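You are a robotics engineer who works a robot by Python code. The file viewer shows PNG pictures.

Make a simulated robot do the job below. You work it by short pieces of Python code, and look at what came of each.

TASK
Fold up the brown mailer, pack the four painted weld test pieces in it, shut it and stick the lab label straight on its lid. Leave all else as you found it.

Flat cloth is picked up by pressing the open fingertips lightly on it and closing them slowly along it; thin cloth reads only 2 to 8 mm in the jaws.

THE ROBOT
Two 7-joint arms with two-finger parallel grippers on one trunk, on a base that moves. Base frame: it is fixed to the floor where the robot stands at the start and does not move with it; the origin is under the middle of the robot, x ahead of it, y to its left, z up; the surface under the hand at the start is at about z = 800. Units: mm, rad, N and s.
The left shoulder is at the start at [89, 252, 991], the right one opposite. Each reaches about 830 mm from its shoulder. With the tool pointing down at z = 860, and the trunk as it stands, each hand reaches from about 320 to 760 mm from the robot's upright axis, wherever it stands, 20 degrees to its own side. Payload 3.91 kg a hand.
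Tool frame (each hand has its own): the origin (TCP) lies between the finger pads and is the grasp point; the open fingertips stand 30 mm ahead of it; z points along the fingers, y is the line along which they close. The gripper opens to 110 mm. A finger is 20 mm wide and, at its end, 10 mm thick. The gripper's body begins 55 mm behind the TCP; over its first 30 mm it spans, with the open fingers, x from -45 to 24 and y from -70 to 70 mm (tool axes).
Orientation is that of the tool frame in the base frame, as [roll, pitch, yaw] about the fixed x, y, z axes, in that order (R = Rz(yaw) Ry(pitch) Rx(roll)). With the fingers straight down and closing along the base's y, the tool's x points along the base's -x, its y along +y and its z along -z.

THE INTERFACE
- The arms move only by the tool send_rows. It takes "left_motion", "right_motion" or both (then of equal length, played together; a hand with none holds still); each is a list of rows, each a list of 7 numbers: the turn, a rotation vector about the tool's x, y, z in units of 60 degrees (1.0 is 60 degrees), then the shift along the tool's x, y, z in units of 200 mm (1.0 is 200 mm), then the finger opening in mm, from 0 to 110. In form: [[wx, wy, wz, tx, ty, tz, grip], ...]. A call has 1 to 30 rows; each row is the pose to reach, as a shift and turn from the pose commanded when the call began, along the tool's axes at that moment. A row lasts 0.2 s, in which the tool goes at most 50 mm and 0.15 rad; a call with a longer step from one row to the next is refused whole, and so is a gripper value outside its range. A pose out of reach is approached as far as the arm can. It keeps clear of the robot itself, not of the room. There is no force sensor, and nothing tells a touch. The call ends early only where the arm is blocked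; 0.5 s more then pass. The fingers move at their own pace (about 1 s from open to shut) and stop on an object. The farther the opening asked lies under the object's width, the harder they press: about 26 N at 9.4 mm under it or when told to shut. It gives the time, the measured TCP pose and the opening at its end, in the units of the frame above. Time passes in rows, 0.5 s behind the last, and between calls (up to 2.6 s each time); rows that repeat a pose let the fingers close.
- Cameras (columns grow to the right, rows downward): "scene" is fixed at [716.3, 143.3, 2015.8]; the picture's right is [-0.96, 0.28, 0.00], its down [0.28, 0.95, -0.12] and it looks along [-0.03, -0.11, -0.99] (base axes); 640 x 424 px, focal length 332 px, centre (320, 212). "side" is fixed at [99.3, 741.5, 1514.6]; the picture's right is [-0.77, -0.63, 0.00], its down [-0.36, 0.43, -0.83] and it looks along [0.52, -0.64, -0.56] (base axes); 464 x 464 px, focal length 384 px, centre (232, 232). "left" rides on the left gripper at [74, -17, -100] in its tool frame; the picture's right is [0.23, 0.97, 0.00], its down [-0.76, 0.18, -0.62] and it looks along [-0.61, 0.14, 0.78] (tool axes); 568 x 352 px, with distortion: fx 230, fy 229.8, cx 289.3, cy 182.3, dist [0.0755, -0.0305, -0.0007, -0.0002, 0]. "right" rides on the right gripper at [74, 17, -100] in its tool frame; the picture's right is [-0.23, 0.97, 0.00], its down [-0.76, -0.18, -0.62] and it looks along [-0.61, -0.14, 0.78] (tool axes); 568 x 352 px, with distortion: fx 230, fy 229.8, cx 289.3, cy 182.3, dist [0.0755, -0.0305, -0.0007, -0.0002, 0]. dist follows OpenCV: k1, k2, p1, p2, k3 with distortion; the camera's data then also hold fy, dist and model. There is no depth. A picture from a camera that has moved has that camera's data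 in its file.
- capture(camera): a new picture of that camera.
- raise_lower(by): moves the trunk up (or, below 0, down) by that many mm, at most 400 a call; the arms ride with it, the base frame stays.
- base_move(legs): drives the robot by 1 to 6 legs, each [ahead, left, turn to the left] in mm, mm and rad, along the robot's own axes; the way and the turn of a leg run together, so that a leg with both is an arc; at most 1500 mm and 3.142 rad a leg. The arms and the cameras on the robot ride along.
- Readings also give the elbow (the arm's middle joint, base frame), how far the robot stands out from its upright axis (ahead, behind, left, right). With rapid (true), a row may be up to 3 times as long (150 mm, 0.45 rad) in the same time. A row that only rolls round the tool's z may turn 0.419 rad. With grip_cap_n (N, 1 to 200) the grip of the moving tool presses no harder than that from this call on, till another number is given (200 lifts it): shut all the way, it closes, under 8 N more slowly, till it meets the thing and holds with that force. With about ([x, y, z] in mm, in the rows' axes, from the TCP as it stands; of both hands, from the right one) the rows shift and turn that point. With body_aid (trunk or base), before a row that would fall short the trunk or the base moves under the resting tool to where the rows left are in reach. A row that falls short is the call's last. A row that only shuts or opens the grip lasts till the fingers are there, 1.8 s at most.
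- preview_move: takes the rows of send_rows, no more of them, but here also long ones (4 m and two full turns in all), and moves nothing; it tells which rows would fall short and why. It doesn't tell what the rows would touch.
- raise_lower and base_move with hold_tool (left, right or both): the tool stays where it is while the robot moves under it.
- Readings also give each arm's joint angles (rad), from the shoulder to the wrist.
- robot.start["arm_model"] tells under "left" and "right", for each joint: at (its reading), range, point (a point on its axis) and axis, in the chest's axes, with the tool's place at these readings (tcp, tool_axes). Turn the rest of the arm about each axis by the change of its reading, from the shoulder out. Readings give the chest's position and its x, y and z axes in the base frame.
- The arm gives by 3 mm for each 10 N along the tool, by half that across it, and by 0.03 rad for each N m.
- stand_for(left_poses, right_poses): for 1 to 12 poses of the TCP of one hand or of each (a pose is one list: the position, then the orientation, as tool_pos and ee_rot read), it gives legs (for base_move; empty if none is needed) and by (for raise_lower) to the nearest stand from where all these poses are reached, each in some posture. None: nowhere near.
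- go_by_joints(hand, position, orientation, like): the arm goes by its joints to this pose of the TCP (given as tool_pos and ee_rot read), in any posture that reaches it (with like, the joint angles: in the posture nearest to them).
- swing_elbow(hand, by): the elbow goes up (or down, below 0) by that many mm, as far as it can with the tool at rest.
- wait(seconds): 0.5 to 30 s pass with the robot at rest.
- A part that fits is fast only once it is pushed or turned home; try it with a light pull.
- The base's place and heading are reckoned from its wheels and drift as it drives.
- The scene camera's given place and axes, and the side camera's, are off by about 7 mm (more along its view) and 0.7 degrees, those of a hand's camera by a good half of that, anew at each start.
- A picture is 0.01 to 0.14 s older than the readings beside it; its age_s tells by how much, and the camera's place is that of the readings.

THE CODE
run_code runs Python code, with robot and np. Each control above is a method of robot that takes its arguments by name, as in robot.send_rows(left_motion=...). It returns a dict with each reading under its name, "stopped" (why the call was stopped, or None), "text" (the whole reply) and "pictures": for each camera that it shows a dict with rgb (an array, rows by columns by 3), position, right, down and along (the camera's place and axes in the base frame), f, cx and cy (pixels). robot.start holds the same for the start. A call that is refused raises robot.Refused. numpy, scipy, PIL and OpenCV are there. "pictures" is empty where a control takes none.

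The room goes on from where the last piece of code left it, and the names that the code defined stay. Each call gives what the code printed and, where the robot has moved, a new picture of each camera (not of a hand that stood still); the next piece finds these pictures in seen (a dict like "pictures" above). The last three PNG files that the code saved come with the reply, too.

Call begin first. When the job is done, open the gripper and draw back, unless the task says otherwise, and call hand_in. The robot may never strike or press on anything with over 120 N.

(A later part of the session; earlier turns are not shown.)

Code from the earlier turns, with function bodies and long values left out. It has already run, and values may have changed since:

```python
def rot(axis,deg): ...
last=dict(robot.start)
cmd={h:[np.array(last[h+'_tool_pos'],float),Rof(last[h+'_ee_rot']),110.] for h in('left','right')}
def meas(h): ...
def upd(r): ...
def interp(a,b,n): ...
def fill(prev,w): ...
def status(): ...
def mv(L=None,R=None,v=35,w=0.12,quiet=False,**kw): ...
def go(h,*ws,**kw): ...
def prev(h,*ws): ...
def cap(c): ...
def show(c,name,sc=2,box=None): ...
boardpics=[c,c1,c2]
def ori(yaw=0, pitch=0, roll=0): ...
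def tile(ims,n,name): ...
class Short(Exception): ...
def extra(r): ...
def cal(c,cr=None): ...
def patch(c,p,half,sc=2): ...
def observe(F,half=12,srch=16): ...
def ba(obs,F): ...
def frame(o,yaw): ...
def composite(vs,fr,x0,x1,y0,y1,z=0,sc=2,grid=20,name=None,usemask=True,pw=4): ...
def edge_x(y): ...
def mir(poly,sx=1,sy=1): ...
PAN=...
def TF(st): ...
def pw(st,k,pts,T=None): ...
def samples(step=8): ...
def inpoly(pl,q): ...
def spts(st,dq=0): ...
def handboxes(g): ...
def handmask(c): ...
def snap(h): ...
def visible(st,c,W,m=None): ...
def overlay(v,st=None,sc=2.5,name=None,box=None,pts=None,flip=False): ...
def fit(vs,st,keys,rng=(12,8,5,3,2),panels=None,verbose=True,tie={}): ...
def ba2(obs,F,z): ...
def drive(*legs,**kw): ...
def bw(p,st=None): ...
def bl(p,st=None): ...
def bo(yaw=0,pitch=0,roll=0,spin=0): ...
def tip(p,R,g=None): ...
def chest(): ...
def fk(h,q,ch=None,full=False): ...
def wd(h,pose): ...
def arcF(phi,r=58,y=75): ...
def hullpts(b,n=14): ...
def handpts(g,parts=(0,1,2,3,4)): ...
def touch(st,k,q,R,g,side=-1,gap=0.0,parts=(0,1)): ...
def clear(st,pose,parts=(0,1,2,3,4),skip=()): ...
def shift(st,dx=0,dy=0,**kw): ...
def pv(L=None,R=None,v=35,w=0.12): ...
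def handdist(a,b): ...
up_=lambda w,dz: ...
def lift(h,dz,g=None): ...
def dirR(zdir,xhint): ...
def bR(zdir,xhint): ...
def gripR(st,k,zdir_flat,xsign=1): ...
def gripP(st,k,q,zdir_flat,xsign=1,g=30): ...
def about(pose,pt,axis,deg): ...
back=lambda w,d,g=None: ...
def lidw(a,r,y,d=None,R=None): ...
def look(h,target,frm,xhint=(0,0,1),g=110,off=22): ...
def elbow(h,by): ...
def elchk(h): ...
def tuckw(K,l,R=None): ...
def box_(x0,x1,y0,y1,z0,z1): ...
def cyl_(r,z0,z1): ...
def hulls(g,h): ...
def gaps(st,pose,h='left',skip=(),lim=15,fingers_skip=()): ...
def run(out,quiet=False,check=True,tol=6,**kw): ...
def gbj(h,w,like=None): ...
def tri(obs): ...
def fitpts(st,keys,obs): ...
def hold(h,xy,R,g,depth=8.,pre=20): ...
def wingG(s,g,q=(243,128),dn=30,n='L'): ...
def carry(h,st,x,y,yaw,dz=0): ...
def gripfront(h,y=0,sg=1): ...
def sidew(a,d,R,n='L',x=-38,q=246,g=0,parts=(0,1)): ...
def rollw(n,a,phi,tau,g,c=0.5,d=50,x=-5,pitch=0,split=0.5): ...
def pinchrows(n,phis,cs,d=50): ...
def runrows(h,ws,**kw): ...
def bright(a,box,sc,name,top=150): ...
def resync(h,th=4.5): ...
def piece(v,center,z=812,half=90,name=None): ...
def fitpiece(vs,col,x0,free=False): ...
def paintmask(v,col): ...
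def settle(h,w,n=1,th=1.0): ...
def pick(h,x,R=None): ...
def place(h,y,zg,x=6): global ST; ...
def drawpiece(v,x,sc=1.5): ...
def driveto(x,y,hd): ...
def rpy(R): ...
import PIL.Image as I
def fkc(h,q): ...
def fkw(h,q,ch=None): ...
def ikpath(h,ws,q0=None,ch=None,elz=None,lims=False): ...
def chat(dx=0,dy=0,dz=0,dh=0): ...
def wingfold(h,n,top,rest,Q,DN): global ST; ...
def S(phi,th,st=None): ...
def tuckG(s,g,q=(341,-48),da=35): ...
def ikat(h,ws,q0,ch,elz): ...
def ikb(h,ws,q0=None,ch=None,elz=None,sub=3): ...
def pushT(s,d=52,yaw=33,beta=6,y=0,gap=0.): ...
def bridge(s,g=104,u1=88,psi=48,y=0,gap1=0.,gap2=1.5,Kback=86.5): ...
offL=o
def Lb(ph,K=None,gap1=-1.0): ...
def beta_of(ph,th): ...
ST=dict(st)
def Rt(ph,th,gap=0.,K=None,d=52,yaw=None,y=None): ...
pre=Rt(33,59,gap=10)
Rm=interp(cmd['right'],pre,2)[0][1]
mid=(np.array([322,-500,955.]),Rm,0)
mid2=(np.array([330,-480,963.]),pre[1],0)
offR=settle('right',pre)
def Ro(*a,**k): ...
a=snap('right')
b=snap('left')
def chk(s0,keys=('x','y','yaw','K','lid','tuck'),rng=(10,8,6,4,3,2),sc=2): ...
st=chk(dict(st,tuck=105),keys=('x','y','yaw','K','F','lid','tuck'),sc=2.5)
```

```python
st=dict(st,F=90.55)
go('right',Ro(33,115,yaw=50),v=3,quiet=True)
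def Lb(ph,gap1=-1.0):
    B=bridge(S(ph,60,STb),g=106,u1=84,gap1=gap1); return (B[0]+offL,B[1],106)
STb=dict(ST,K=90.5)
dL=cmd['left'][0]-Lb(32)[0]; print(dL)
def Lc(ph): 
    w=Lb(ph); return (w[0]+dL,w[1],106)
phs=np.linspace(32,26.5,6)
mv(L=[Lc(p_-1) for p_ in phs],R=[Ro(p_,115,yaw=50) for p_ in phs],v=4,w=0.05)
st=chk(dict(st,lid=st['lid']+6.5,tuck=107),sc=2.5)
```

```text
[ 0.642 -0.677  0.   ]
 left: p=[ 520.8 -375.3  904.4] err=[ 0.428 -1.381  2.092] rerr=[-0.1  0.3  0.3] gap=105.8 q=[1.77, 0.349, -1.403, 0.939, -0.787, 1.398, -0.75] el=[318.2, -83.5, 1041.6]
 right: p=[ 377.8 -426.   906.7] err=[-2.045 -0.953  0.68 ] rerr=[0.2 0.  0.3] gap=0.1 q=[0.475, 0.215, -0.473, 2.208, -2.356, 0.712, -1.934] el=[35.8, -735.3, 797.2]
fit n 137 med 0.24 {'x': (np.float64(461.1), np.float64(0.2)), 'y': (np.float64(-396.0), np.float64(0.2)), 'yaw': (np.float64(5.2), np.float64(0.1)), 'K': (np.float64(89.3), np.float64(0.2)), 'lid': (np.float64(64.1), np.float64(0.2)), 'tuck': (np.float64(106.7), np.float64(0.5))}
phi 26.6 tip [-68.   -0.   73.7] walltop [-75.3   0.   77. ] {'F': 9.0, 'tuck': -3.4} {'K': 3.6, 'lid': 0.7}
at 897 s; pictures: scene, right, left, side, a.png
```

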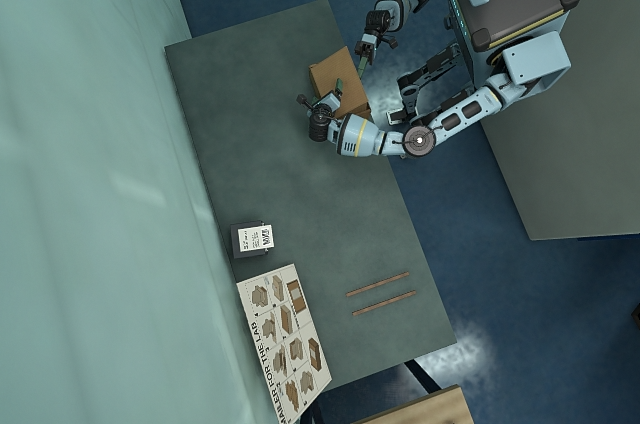

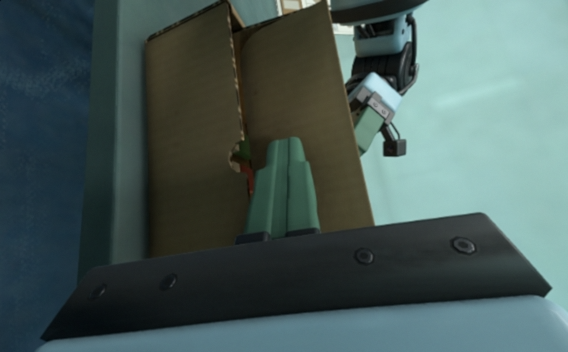

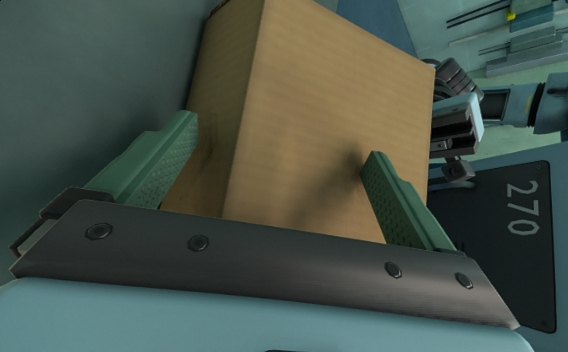

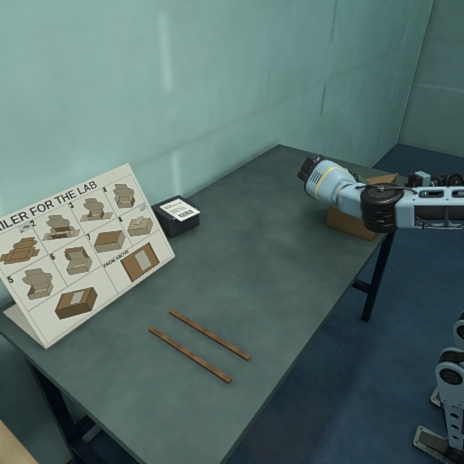

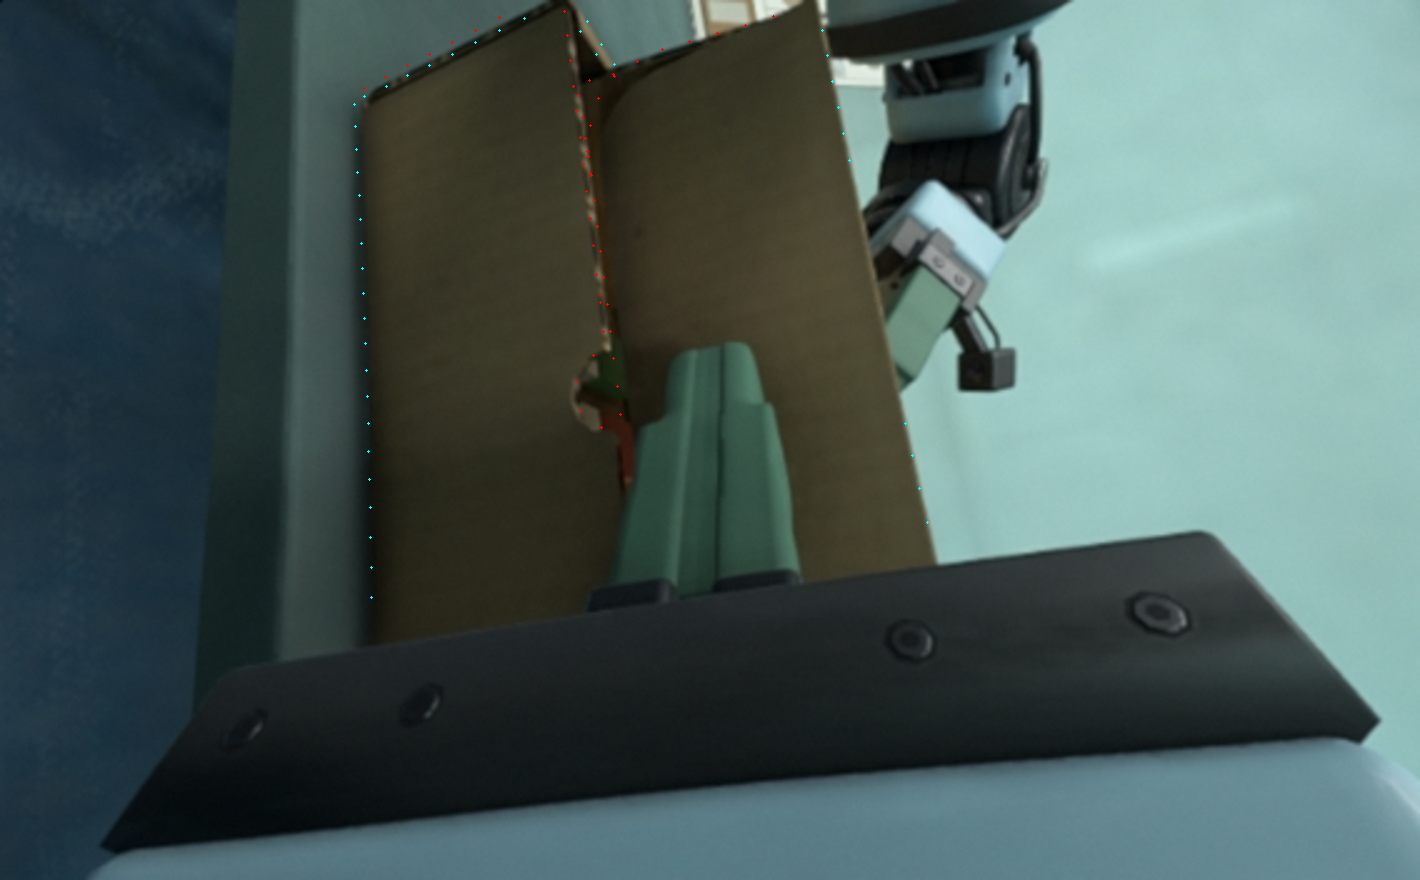

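```python
phs=np.linspace(25.5,23.5,3)
mv(L=[Lc(p_-1.5) for p_ in phs],R=[Ro(p_,114.5,yaw=50) for p_ in phs],v=3,w=0.05,quiet=True)
st=chk(dict(st,lid=st['lid']+3),sc=2)
w0=cmd['right']; d_=bR([0,0,1],[1,0,0])@np.array([-1,0,0.3])
mv(L=[Lc(21.5),Lc(21),Lc(21)],R=[(w0[0]+5*d_,w0[1],0),(w0[0]+12*d_,w0[1],0),(w0[0]+25*d_,w0[1],0)],v=3,quiet=True)
st=chk(dict(st,tuck=102),sc=2.5); status()
```

```text
fit n 119 med 0.13 {'x': (np.float64(461.9), np.float64(0.1)), 'y': (np.float64(-395.6), np.float64(0.2)), 'yaw': (np.float64(5.1), np.float64(0.1)), 'K': (np.float64(90.6), np.float64(0.2)), 'lid': (np.float64(66.2), np.float64(0.2)), 'tuck': (np.float64(106.4), np.float64(0.6))}
phi 23.2 tip [-69.7   0.   65.3] walltop [-75.3   0.   77. ] {'F': 1.6, 'lid': 13.5, 'tuck': -3.9} {'K': 4.0, 'lid': 0.4}
fit n 118 med 0.22 {'x': (np.float64(460.4), np.float64(0.1)), 'y': (np.float64(-397.4), np.float64(0.2)), 'yaw': (np.float64(5.7), np.float64(0.1)), 'K': (np.float64(90.3), np.float64(0.2)), 'lid': (np.float64(68.3), np.float64(0.2)), 'tuck': (np.float64(97.0), np.float64(0.8))}
phi 21.4 tip [-80.2  -0.   62.8] walltop [-75.3   0.   77. ] {'F': 9.8, 'tuck': 7.2} {'K': 4.4, 'lid': 0.6}
 left: p=[ 518.5 -372.5  898.6] err=[0.329 1.608 0.105] rerr=[-0.1  0.4  0.1] gap=105.8 q=[1.761, 0.367, -1.405, 0.977, -0.808, 1.363, -0.766] el=[314.8, -80.8, 1038.0]
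 right: p=[ 354.6 -429.6  905.2] err=[ 0.676 -2.328 -1.199] rerr=[ 0.3 -0.1  0.1] gap=0.1 q=[0.403, 0.227, -0.478, 2.274, -2.395, 0.707, -1.927] el=[9.4, -739.1, 799.9]
at 901 s; pictures: scene, right, left, side, a.png
```

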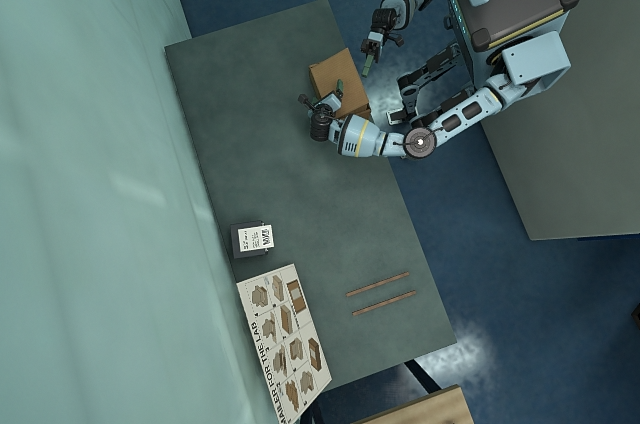

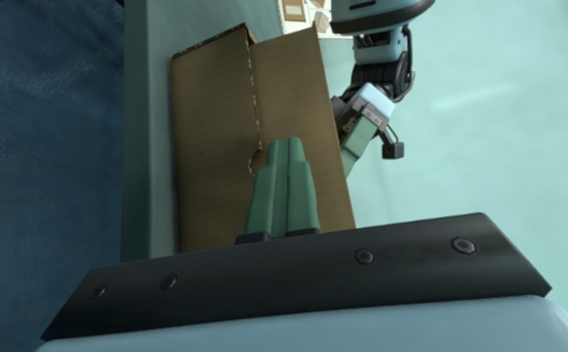

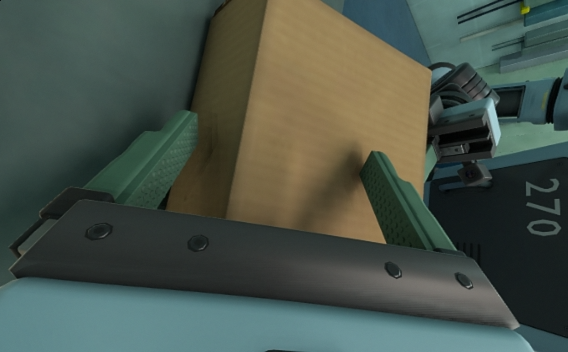

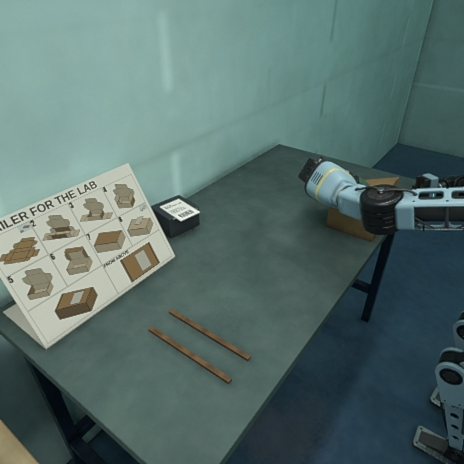

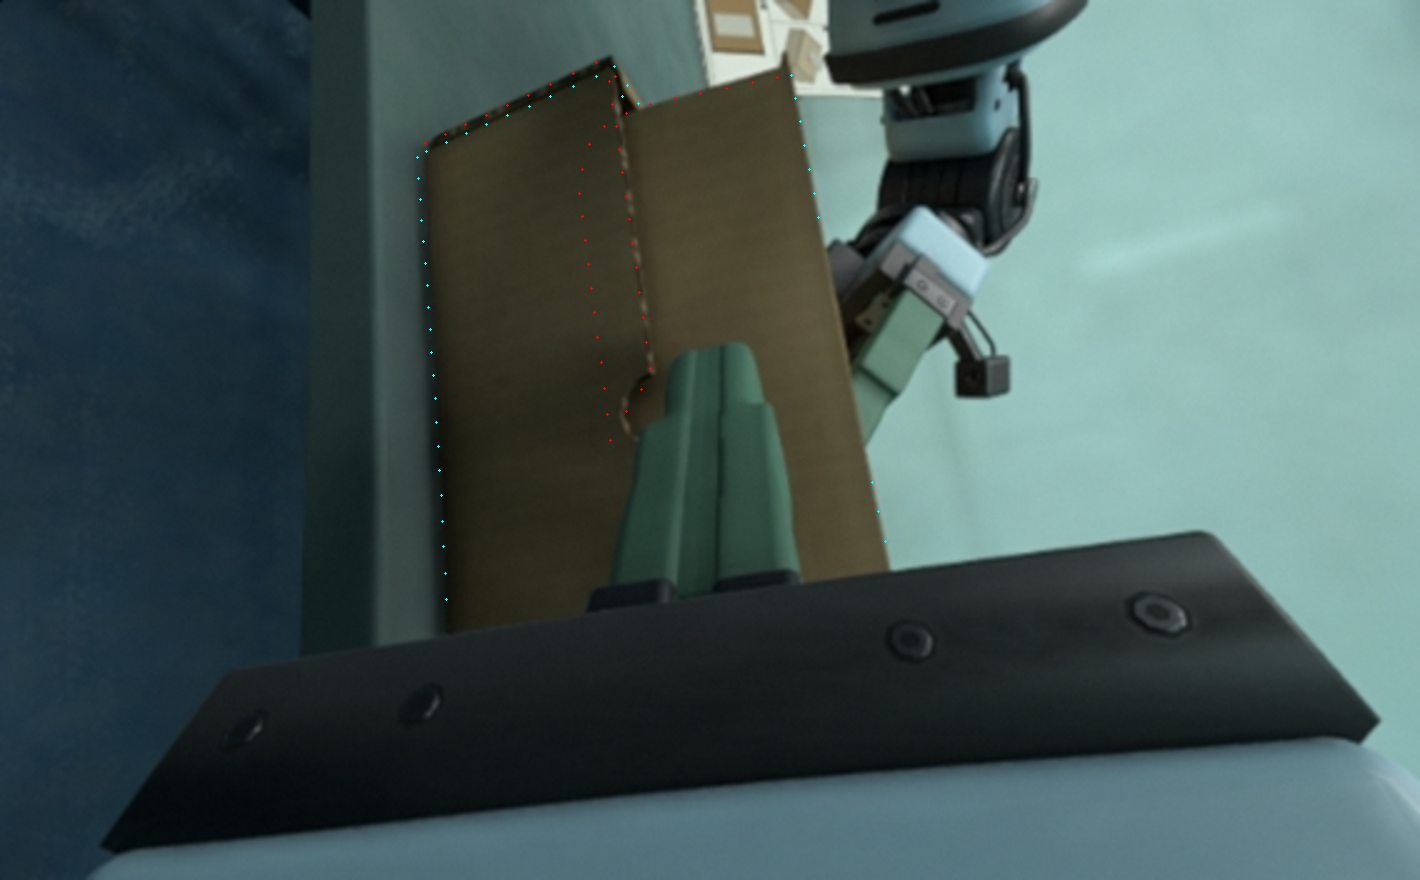

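```python
go('right',(cmd['right'][0]+[-12,-25,8],None,0),v=15,quiet=True)
hp=pw(st,'K',[154.5,0]); hax=TF(st)['base'][0][:,1]; W0=[x.copy() if hasattr(x,'copy') else x for x in cmd['left']]; phW=21.4
def Ld(ph): return about(W0,hp,hax,-(phW-ph))
for p_ in (15,8,0,-1): print(p_,gaps(S(p_,90,st),Ld(p_),'left',lim=20),bl(Ld(p_)[0]).round())
go('left',*[Ld(p_) for p_ in np.linspace(19,10,5)],v=4,w=0.05)
st=chk(S(10.5,94,st),sc=2)
```

```text
15 {'K': 5.4, 'lid': -1.0, 'wL': 17.2} [55. 16. 95.]
8 {'K': 5.4, 'lid': -1.0, 'wL': 17.2} [53. 15. 92.]
0 {'K': 5.4, 'lid': -1.0, 'wL': 17.2} [51. 15. 89.]
-1 {'K': 5.4, 'lid': -1.0, 'wL': 17.2} [51. 15. 89.]
 left: p=[ 515.2 -373.2  895.1] err=[0.622 1.263 0.428] rerr=[-0.   0.3  0.2] gap=105.8 q=[1.761, 0.45, -1.415, 1.169, -0.92, 1.196, -0.798] el=[307.4, -52.9, 1038.3]
 right: p=[ 344.  -453.5  913. ] err=[ 2.076 -1.228 -1.399] rerr=[ 0.2 -0.   0.1] gap=0.1 q=[0.367, 0.298, -0.435, 2.344, -2.344, 0.707, -1.913] el=[4.8, -763.8, 803.5]
fit n 155 med 0.25 {'x': (np.float64(462.4), np.float64(0.2)), 'y': (np.float64(-395.5), np.float64(0.2)), 'yaw': (np.float64(5.6), np.float64(0.1)), 'K': (np.float64(90.2), np.float64(0.2)), 'lid': (np.float64(79.8), np.float64(0.2)), 'tuck': (np.float64(76.8), np.float64(0.8))}
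phi 10.0 tip [-98.3   0.   38.2] walltop [-75.3  -0.   77. ] {} {'K': 4.8, 'lid': -0.7}
at 903 s; pictures: scene, right, left, side, a.png
```

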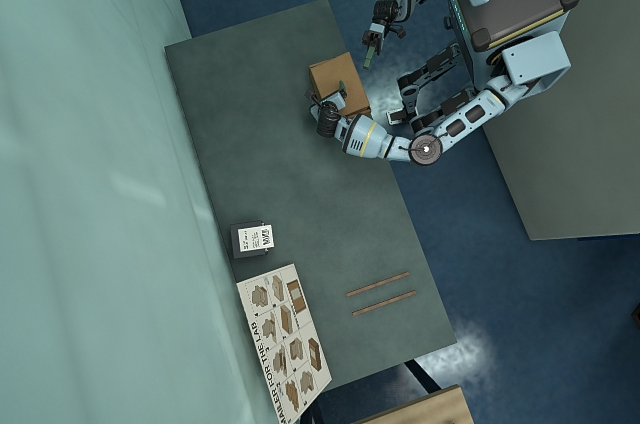

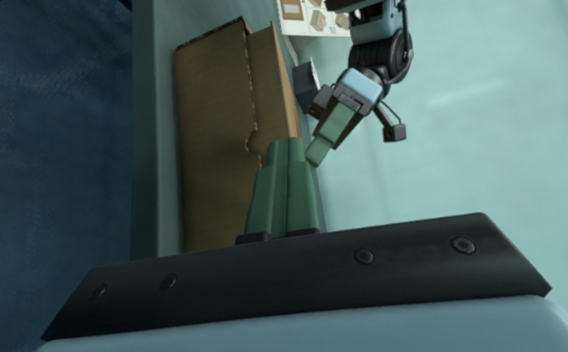

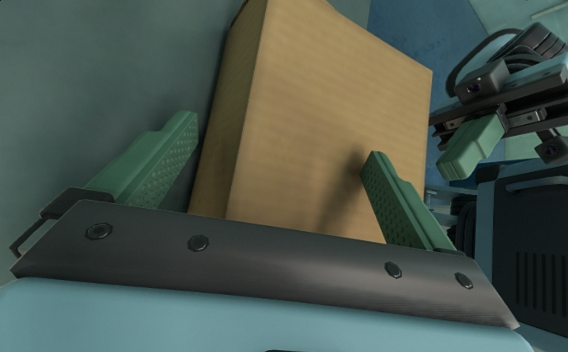

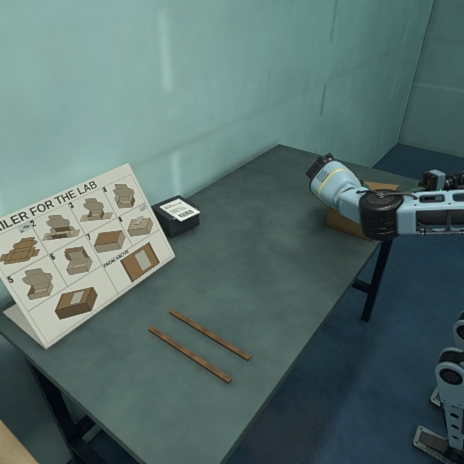

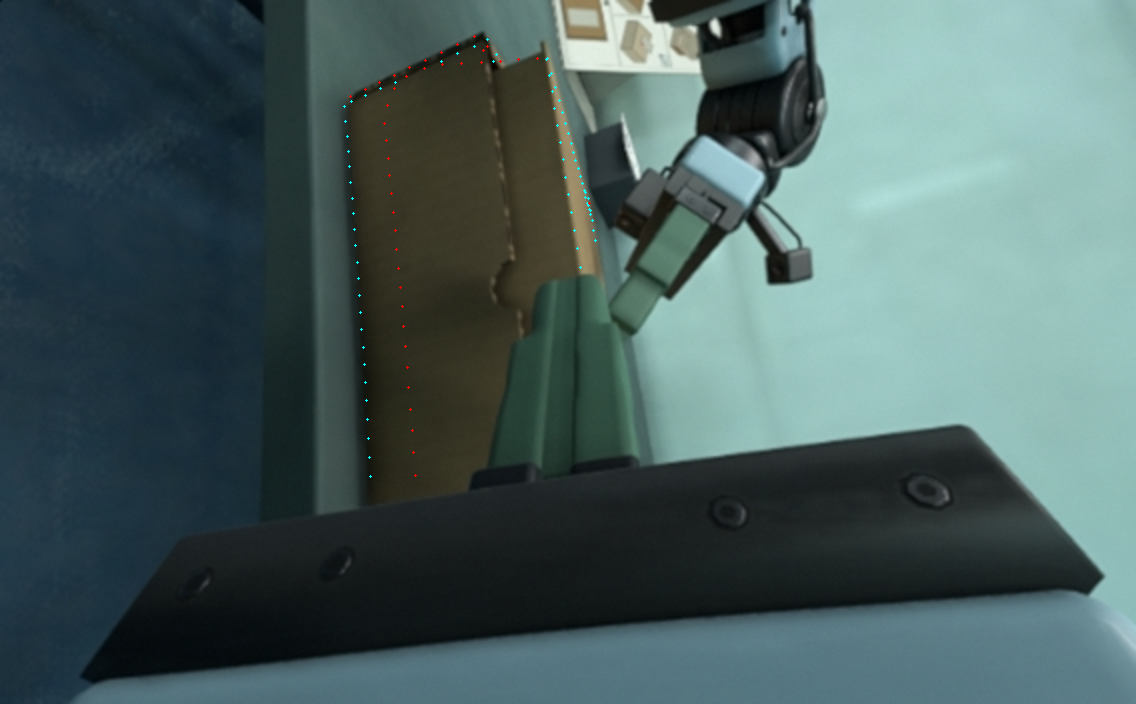

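```python
go('left',*[Ld(p_) for p_ in np.linspace(8,-1.2,6)],v=4,w=0.05)
st=chk(S(-0.5,87,st),keys=('x','y','yaw','K','lid'),sc=2.5)
```

```text
left: p=[ 510.4 -375.   890.3] err=[-1.449 -0.267  0.006] rerr=[-0.1  0.3  0.3] gap=105.8 q=[1.758, 0.518, -1.431, 1.335, -1.044, 1.035, -0.815] el=[295.5, -32.7, 1039.3]
 right: p=[ 343.9 -453.5  913. ] err=[ 1.976 -1.228 -1.399] rerr=[ 0.2 -0.   0.1] gap=0.1 q=[0.367, 0.298, -0.435, 2.344, -2.344, 0.707, -1.913] el=[4.8, -763.8, 803.5]
fit n 243 med 0.28 {'x': (np.float64(462.2), np.float64(0.1)), 'y': (np.float64(-395.3), np.float64(0.2)), 'yaw': (np.float64(5.4), np.float64(0.1)), 'K': (np.float64(90.7), np.float64(0.2)), 'lid': (np.float64(89.5), np.float64(0.2))}
phi -0.2 tip [-77.   -0.    5.6] walltop [-75.3  -0.   77. ] {} {'K': 5.1, 'lid': -0.9}
at 905 s; pictures: scene, left, side, a.png
```

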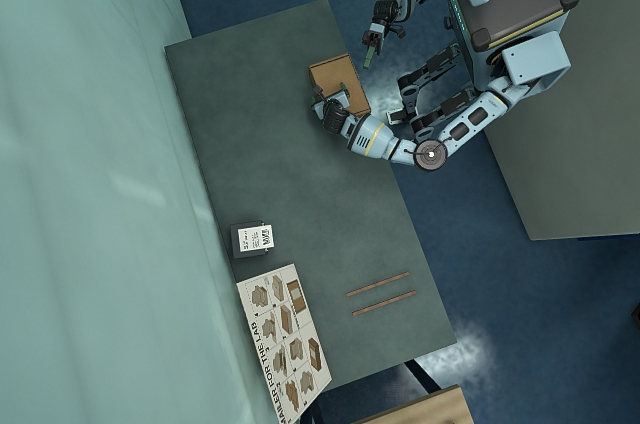

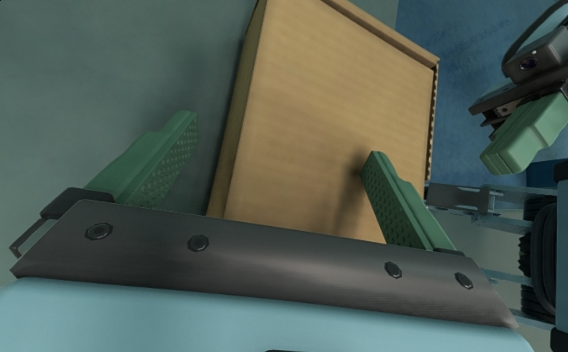

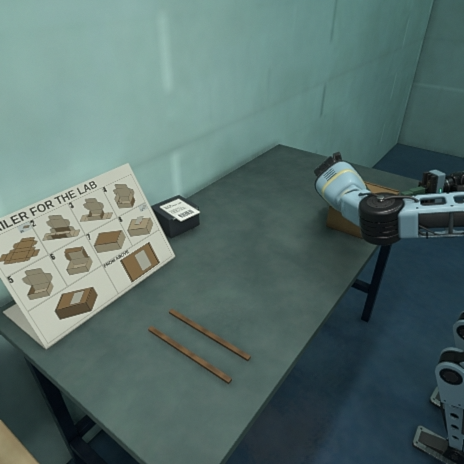

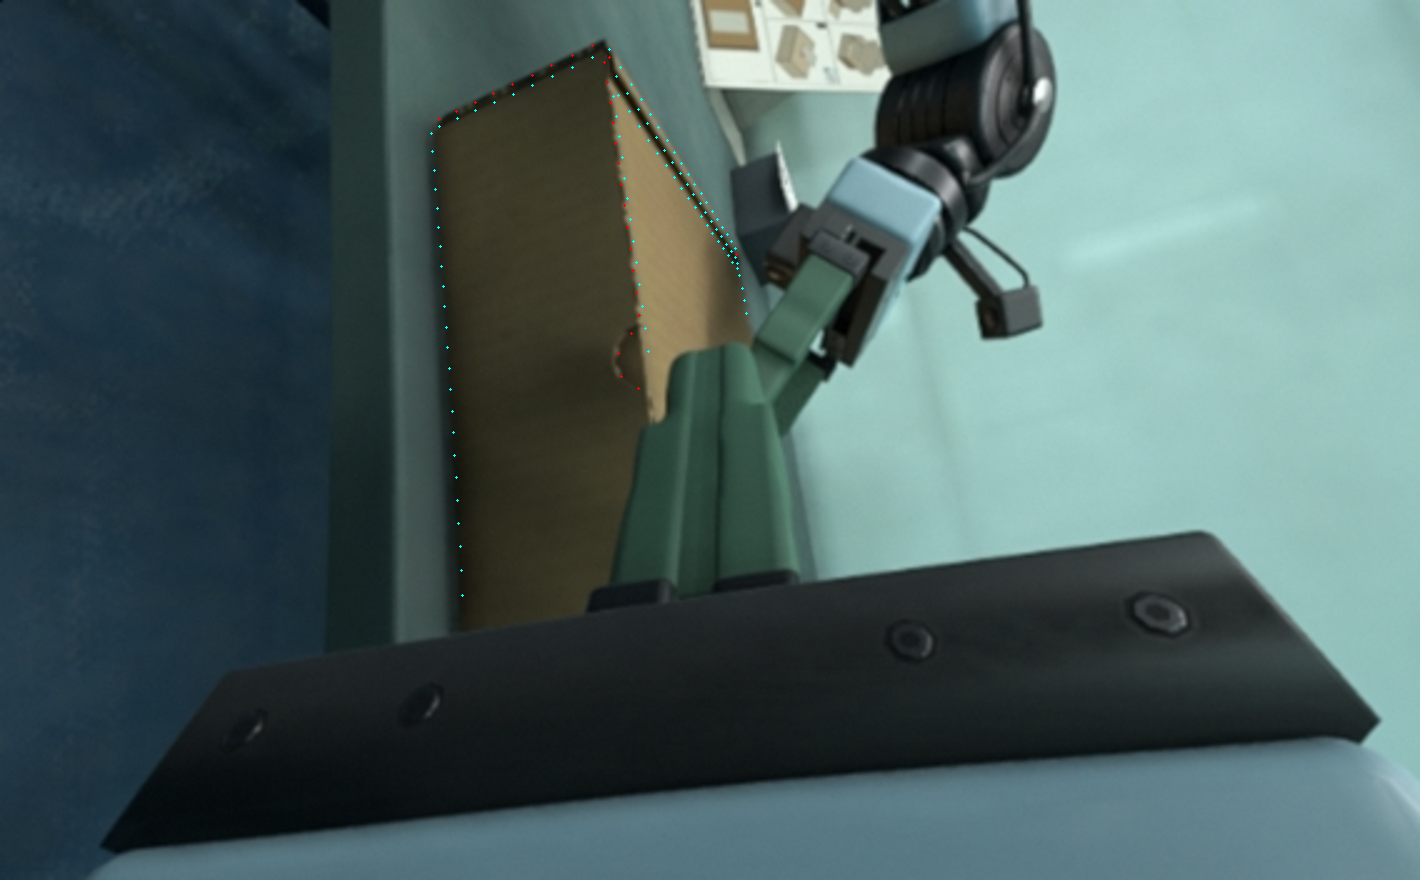

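```python
go('left',Ld(-2.2),v=3,quiet=True); upd(robot.wait(seconds=1))
st=chk(st,keys=('x','y','yaw','K','lid'),rng=(4,3,2))
go('left',up_(cmd['left'],8),v=2,quiet=True); go('left',(cmd['left'][0]+[5,20,60],None),v=15,quiet=True)
st=chk(st,keys=('x','y','yaw','K','lid'),rng=(8,6,4,3,2))
upd(robot.wait(seconds=10))
st=chk(st,keys=('x','y','yaw','K','lid'),rng=(8,6,4,3,2),sc=2.5)
```

```text
fit n 244 med 0.25 {'x': (np.float64(462.6), np.float64(0.1)), 'y': (np.float64(-394.8), np.float64(0.2)), 'yaw': (np.float64(5.3), np.float64(0.1)), 'K': (np.float64(90.5), np.float64(0.1)), 'lid': (np.float64(90.1), np.float64(0.2))}
phi -0.7 tip [-76.1   0.    4.4] walltop [-75.3   0.   77. ] {} {'K': 6.3, 'lid': 0.3}
fit n 278 med 0.22 {'x': (np.float64(461.7), np.float64(0.1)), 'y': (np.float64(-395.4), np.float64(0.2)), 'yaw': (np.float64(4.9), np.float64(0.1)), 'K': (np.float64(91.1), np.float64(0.2)), 'lid': (np.float64(89.4), np.float64(0.2))}
phi -0.6 tip [-77.    0.    4.7] walltop [-75.3  -0.   77. ] {} {}
fit n 279 med 0.22 {'x': (np.float64(461.7), np.float64(0.1)), 'y': (np.float64(-395.1), np.float64(0.2)), 'yaw': (np.float64(4.9), np.float64(0.1)), 'K': (np.float64(91.2), np.float64(0.2)), 'lid': (np.float64(89.4), np.float64(0.2))}
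phi -0.5 tip [-77.1   0.    4.7] walltop [-75.3  -0.   77. ] {} {}
at 919 s; pictures: scene, left, side, a.png
```

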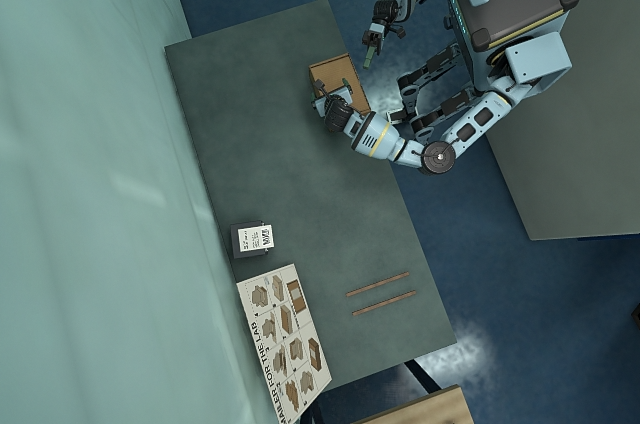

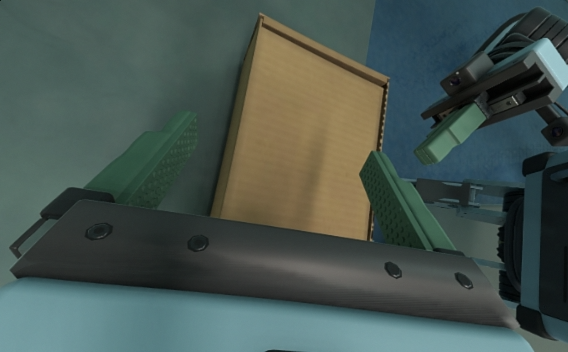

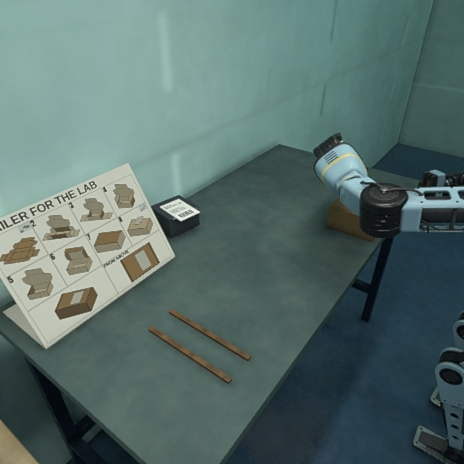

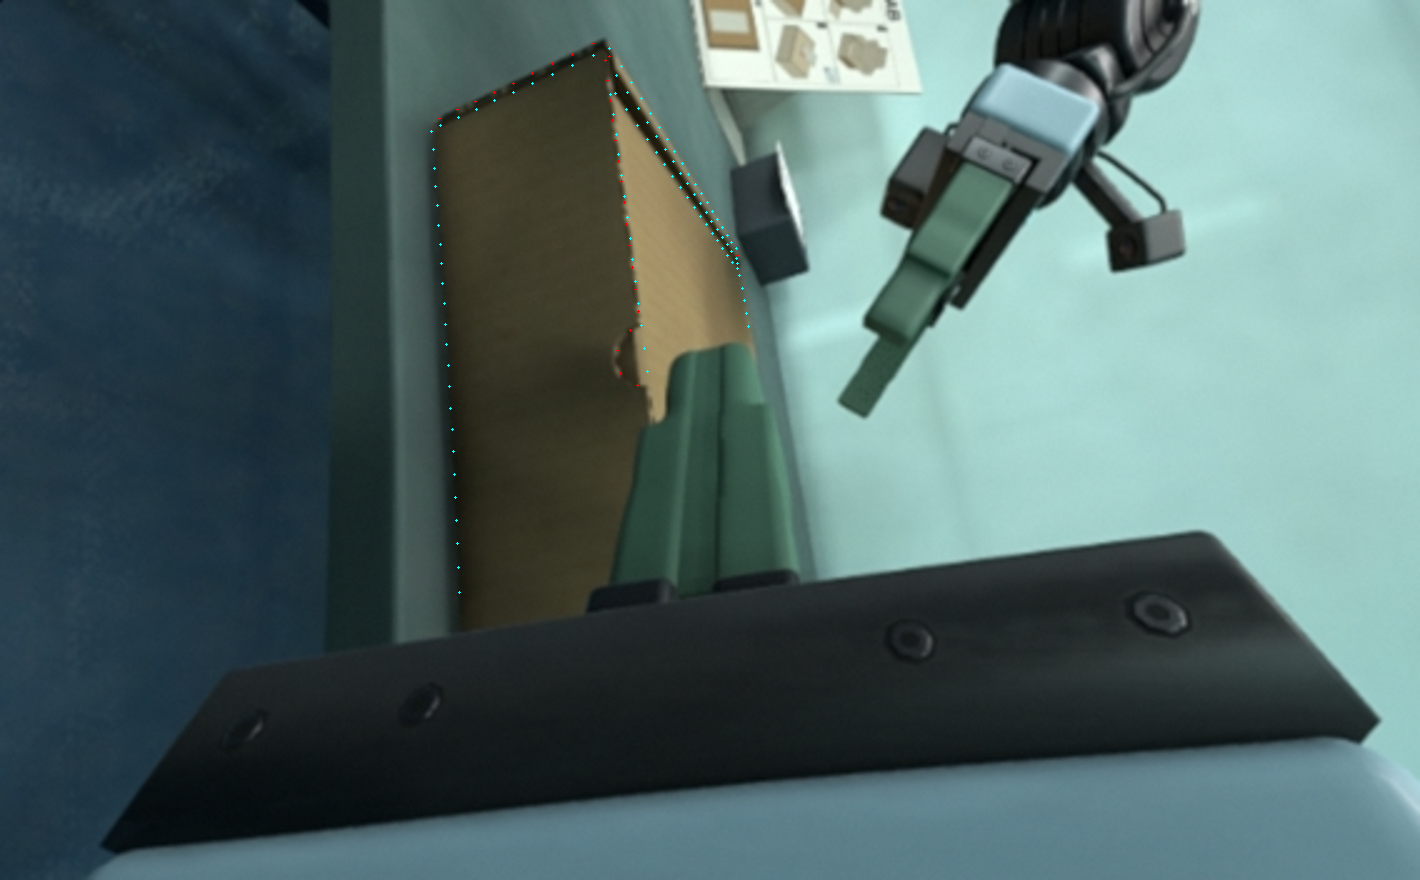

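```python
ST=dict(st,tuck=87,wL=87.5,wR=87.5)
print(type(boardpics),len(boardpics))
bp=list(boardpics.values()) if isinstance(boardpics,dict) else list(boardpics)
ims=[I.fromarray(v['rgb']).rotate(180) if False else I.fromarray(v['rgb']) for v in bp]
W_=I.new('RGB',(568*3,352*((len(ims)+2)//3)))
for i,im in enumerate(ims): W_.paste(im,(568*(i%3),352*(i//3)))
W_.save('a.png')
```

```text
<class 'list'> 3
at 919 s; pictures: a.png
```

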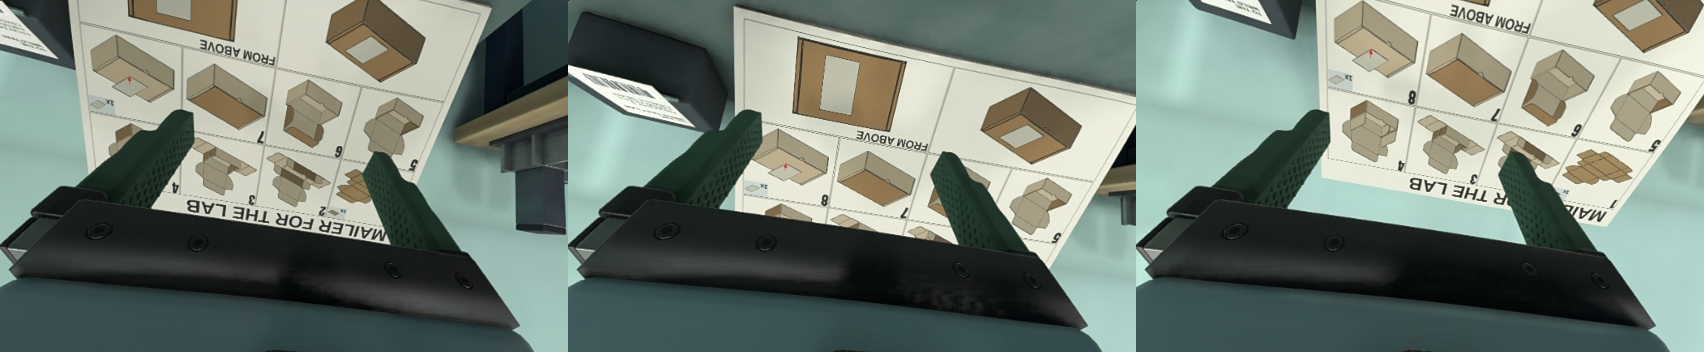

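```python
import cv2
v=bp[1]; Kc=np.array([[230,0,289.3],[0,229.8,182.3],[0,0,1.]]); D=np.array([0.0755,-0.0305,-0.0007,-0.0002,0])
und=lambda pts:cv2.undistortPoints(np.array(pts,float)[:,None],Kc,D)[:,0]
# corners of the box drawing in the raw picture
src=np.array([(338.5,61.5),(233,37),(225.5,113),(325,131.5)])  # bl, br, tr, tl (board upright)
dst=np.array([(0,158),(239,158),(239,0),(0,0)],float)
H=cv2.getPerspectiveTransform(dst.astype('f4'),und(src).astype('f4'))
sc=2.2; xs,ys=np.meshgrid(np.arange(-480,330,1/sc),np.arange(-200,200,1/sc))
n=np.stack([xs,ys,np.ones_like(xs)],-1)@H.T; n=n[...,:2]/n[...,2:]
uv=cv2.projectPoints(np.c_[n.reshape(-1,2),np.ones(n.size//2)],np.zeros(3),np.zeros(3),Kc,D)[0].reshape(*xs.shape,2).astype('f4')
im=cv2.remap(v['rgb'],uv[...,0],uv[...,1],cv2.INTER_CUBIC); I.fromarray(im).save('a.png'); print(im.shape)
```

```text
(880, 1782, 3)
at 919 s; pictures: a.png
```

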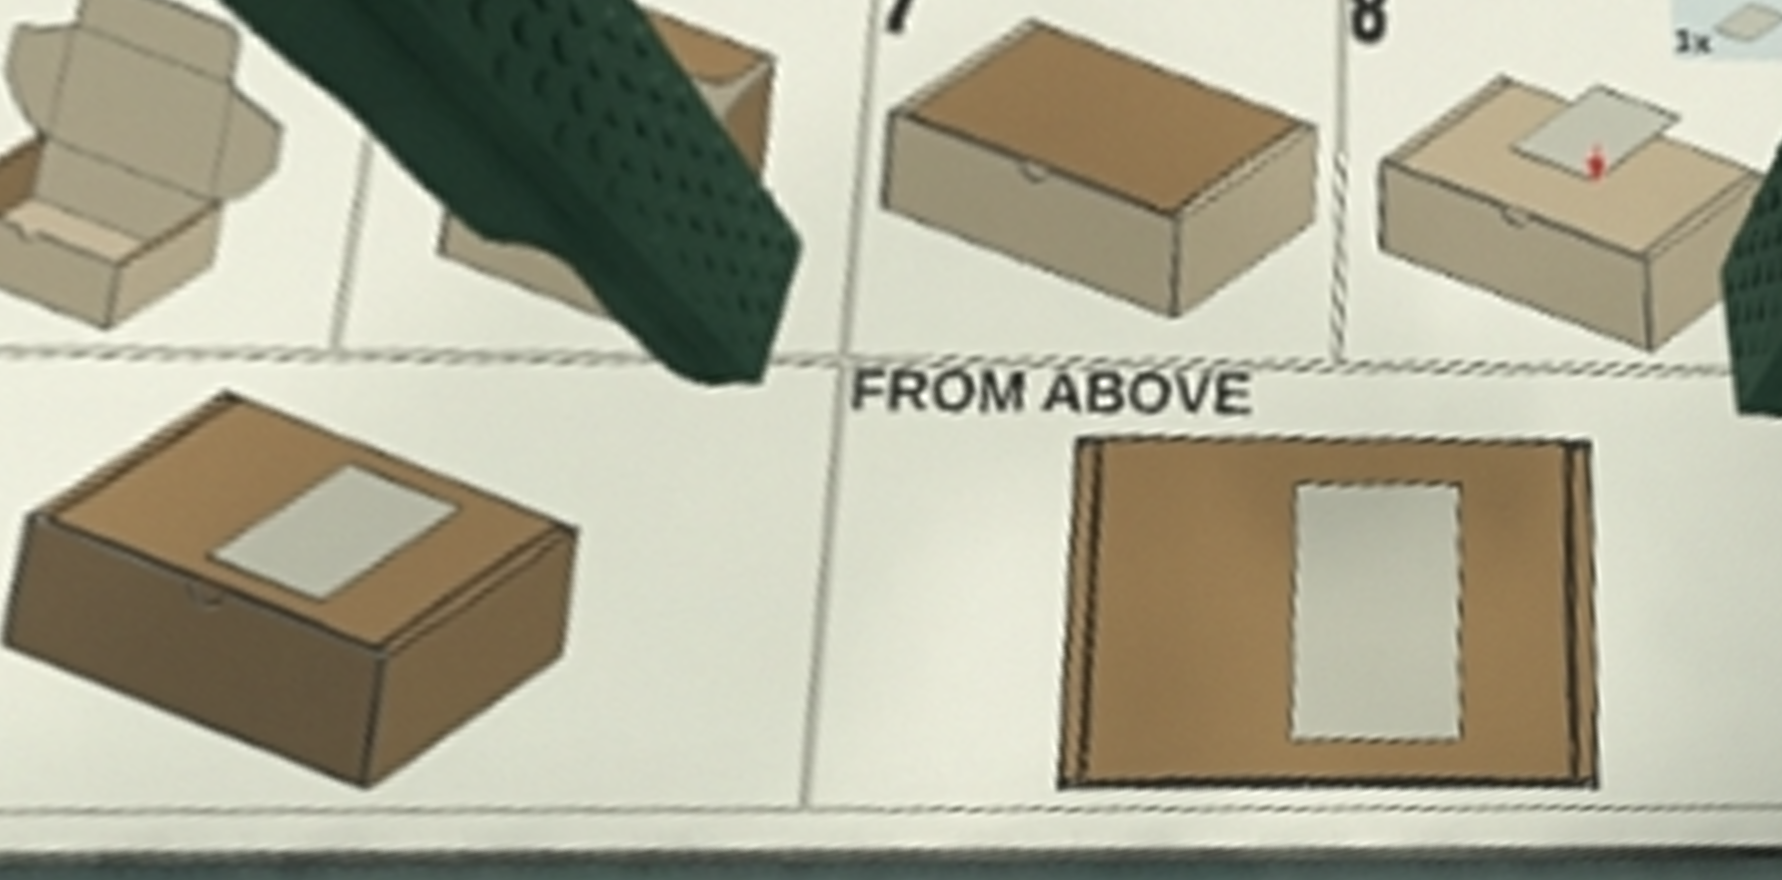

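```python
go('left',([500,-230,1040],None,104),([430,-100,1070],ori(40,10,-25),104),v=30,quiet=True)
driveto(-150,-426,0); resync('right'); resync('left')
def labR(yaw,beta): return dirR([np.cos(np.radians(beta))*np.cos(np.radians(yaw)),np.cos(np.radians(beta))*np.sin(np.radians(yaw)),-np.sin(np.radians(beta))],[-np.sin(np.radians(yaw)),np.cos(np.radians(yaw)),0])
w1=(np.array([330,-480,1000.]),labR(40,4),40); w2=(np.array([500,-510,1000.]),labR(22,3),40)
print(wd('right',w1),wd('right',w2)); pv(R=[w1,w2])
for q,r,e in ikb('right',[w1,w2],None,None,900,sub=5): print(q.round(2),round(r,1),e)
status()
```

```text
base [-144.3, -424.7, 0.011] None []
298.0838510020429 431.54655842149674
9 right hand would fall short: row 9 (row 9: the arm would meet the robot's body; short by 10.0 mm and 0.017 rad; another posture of the arm reaches the last pose; with body_aid the robot looks for a place from which the rows are in reach)
[ 0.55 -0.03 -0.26  2.37 -2.64  1.01 -1.9 ] 0.0 [ -28.982 -660.323  798.357]
[ 0.86 -0.37  0.03  1.86 -2.83  0.84 -2.16] 1.3 [  60.96  -556.464  850.379]
 left: p=[ 338.9 -101.4 1069. ] err=[ 0.3 -0.1 -0.2] rerr=[0. 0. 0.] gap=103.5 q=[2.091, 1.251, -1.262, 2.053, -1.534, 1.428, -1.667] el=[41.3, 135.2, 1142.0]
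 right: p=[ 252.9 -454.6  912.4] err=[ 0.2 -0.1 -0.3] rerr=[-0.1  0.1 -0.1] gap=0.1 q=[0.361, 0.302, -0.435, 2.339, -2.339, 0.7, -1.918] el=[-90.3, -765.3, 804.8]
at 926 s; pictures: scene, right, left, side
```

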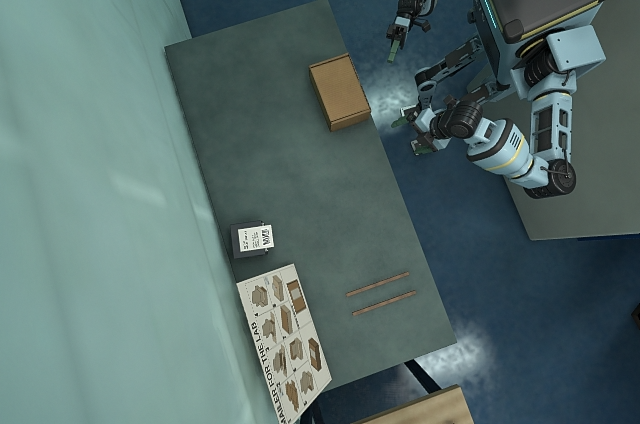

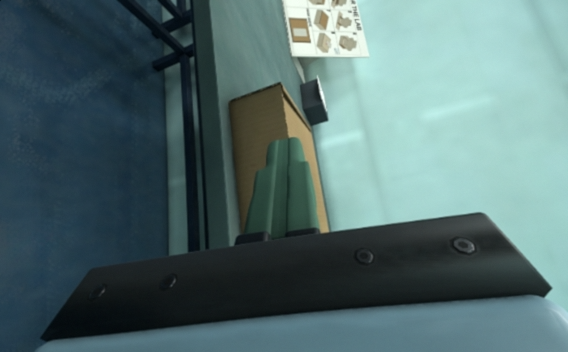

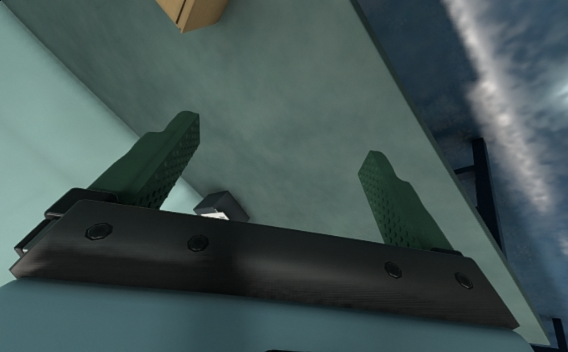

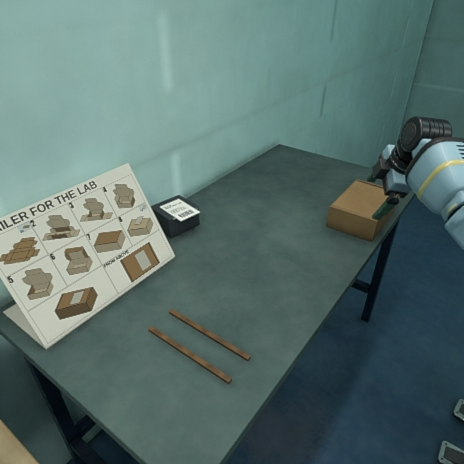

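```python
X,Y,Hh=last['robot x, y, heading']
def chbase(x,y,dz=0): return chat(x-X,y-Y,dz,-np.degrees(Hh))
PK=(np.array([822,34,876.]),labR(22,3),30); PL=(np.array([403,-436,899.]),labR(35,8),0)
for q0 in ([1.5,0.5,-1.2,1.3,-0.5,-0.6,-3+0.5],[1.5,0.5,-1.2,1.3,-0.5,-0.6,2.4],[1.5,0.5,-1.2,1.3,2.5,0.6,0.]):
  for elz in (900,1000):
    a1=ikb('right',[PK],q0,chbase(69,95),elz,sub=1)[0]
    a1=ikb('right',[PK]*4,a1[0],chbase(69,95),elz,sub=1)[-1]
    PKs=(PK[0]+[-110-69,-450-95,0],PK[1],0)
    a2=ikb('right',[PKs,up_(PKs,100),up_(PL,100),PL],a1[0],chbase(-110,-450),elz,sub=3)
    print(elz,'pick',a1[0].round(2),round(a1[1],1),a1[2].round())
    for x in a2[1:]: print('     ',x[0].round(2),round(x[1],1),x[2].round())
```

```text
900 pick [ 1.53  0.29 -1.42  1.07 -0.84 -0.44 -2.68] 0.0 [ 418. -227.  971.]
      [ 1.89  0.38 -1.75  1.29 -0.41 -0.58 -2.72] 0.0 [ 267. -801. 1071.]
      [ 2.17  0.45 -2.05  2.17 -0.21 -1.1  -2.75] 0.0 [ 263. -825. 1153.]
      [ 1.91  0.42 -2.09  2.01 -0.47 -1.09 -2.7 ] 0.0 [ 262. -816. 1070.]
1000 pick [ 1.57  0.3  -1.49  1.07 -0.83 -0.47 -2.62] 0.0 [ 422. -228.  979.]
      [ 1.9   0.38 -1.77  1.29 -0.42 -0.59 -2.7 ] 0.0 [ 268. -801. 1074.]
      [ 2.19  0.44 -2.07  2.17 -0.21 -1.1  -2.73] 0.0 [ 263. -822. 1158.]
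      [ 1.93  0.41 -2.12  2.01 -0.47 -1.11 -2.68] 0.0 [ 264. -813. 1075.]
900 pick [ 1.23  0.14 -0.75  1.07 -0.53 -0.19  2.67] 0.0 [ 375. -184.  901.]
      [ 1.42  0.28 -0.94  1.29 -0.16 -0.43  2.57] 0.0 [ 227. -773.  951.]
      [ 1.23  0.43 -1.06  2.17 -0.06 -0.96  2.47] 0.0 [ 176. -820.  909.]
      [ 1.04  0.45 -1.11  2.01 -0.32 -0.73  2.58] 0.0 [ 129. -823.  871.]
1000 pick [ 1.23  0.14 -0.75  1.07 -0.53 -0.19  2.67] 0.0 [ 375. -184.  901.]
      [ 1.45  0.3  -1.    1.29 -0.19 -0.43  2.66] 0.0 [ 231. -779.  959.]
      [ 1.39  0.5  -1.23  2.17 -0.1  -0.98  2.67] 0.0 [ 200. -839.  949.]
      [ 1.12  0.48 -1.2   2.01 -0.37 -0.76  2.7 ] 0.0 [ 145. -832.  888.]
900 pick [ 1.37  0.24 -1.08  1.07  2.33  0.31  0.13] 0.0 [ 397. -213.  933.]
      [ 1.72  0.39 -1.46  1.29  2.77  0.52  0.12] 0.0 [ 255. -803. 1027.]
      [ 2.3   0.38 -2.23  2.16  2.83  1.13  0.61] 10.8 [ 265. -806. 1189.]
      [ 1.76  0.49 -1.92  2.01  2.66  1.02  0.27] 1.2 [ 244. -834. 1030.]
1000 pick [ 1.46  0.28 -1.26  1.07  2.3   0.38  0.32] 0.0 [ 408. -222.  952.]
      [ 1.8   0.39 -1.61  1.29  2.74  0.55  0.28] 0.0 [ 261. -803. 1049.]
      [ 2.3   0.38 -2.23  2.16  2.83  1.13  0.61] 10.8 [ 265. -806. 1189.]
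      [ 1.84  0.46 -2.01  2.01  2.66  1.06  0.36] 1.2 [ 253. -826. 1050.]
at 926 s; pictures: none, as the robot has not moved
```

```python
def labR(yaw,beta): return dirR([np.cos(np.radians(beta))*np.cos(np.radians(yaw)),np.cos(np.radians(beta))*np.sin(np.radians(yaw)),-np.sin(np.radians(beta))],[np.sin(np.radians(yaw)),-np.cos(np.radians(yaw)),0])
go('right',([300,-470,1000],None,40),v=25,quiet=True)
go('left',([350,-30,1080],None),quiet=True)
driveto(-120,0,0); resync('right')
X,Y,Hh=last['robot x, y, heading']
Wr=(np.array([X+560,Y-120,1020.]),labR(22,3),40)
q=ikb('right',[Wr]*3,[1.9,0.4,-1.8,1.8,-0.4,-0.8,0.45],None,1080,sub=1)[-1]; print(q)
gbj('right',Wr,q[0]); resync('left'); status()
```

```text
base [-127.5, -11.9, 0.02] None []
(array([ 1.968,  0.886, -1.827,  2.253, -0.312, -1.04 ,  0.216]), np.float64(0.0024300058821647022), array([ 183.621, -494.586, 1102.028]))
None []
right [1.871, 0.894, -1.728, 2.25, -0.312, -1.023, 0.155] [178.9, -497.9, 1084.4] [-1.2 -0.1 -0.7]
 left: p=[ 370.9  394.3 1080.8] err=[ 0.4 -0.8  1.4] rerr=[ 0.1 -0.   0. ] gap=103.5 q=[2.068, 1.33, -1.223, 1.888, -1.477, 1.45, -1.911] el=[35.3, 557.9, 1140.6]
 right: p=[ 431.3 -132.4 1019.3] err=[-1.2 -0.1 -0.7] rerr=[ 0.3 -0.1  0.1] gap=39.9 q=[1.871, 0.894, -1.726, 2.25, -0.312, -1.023, 0.155] el=[178.9, -497.9, 1084.4]
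at 938 s; pictures: scene, right, left, side
```

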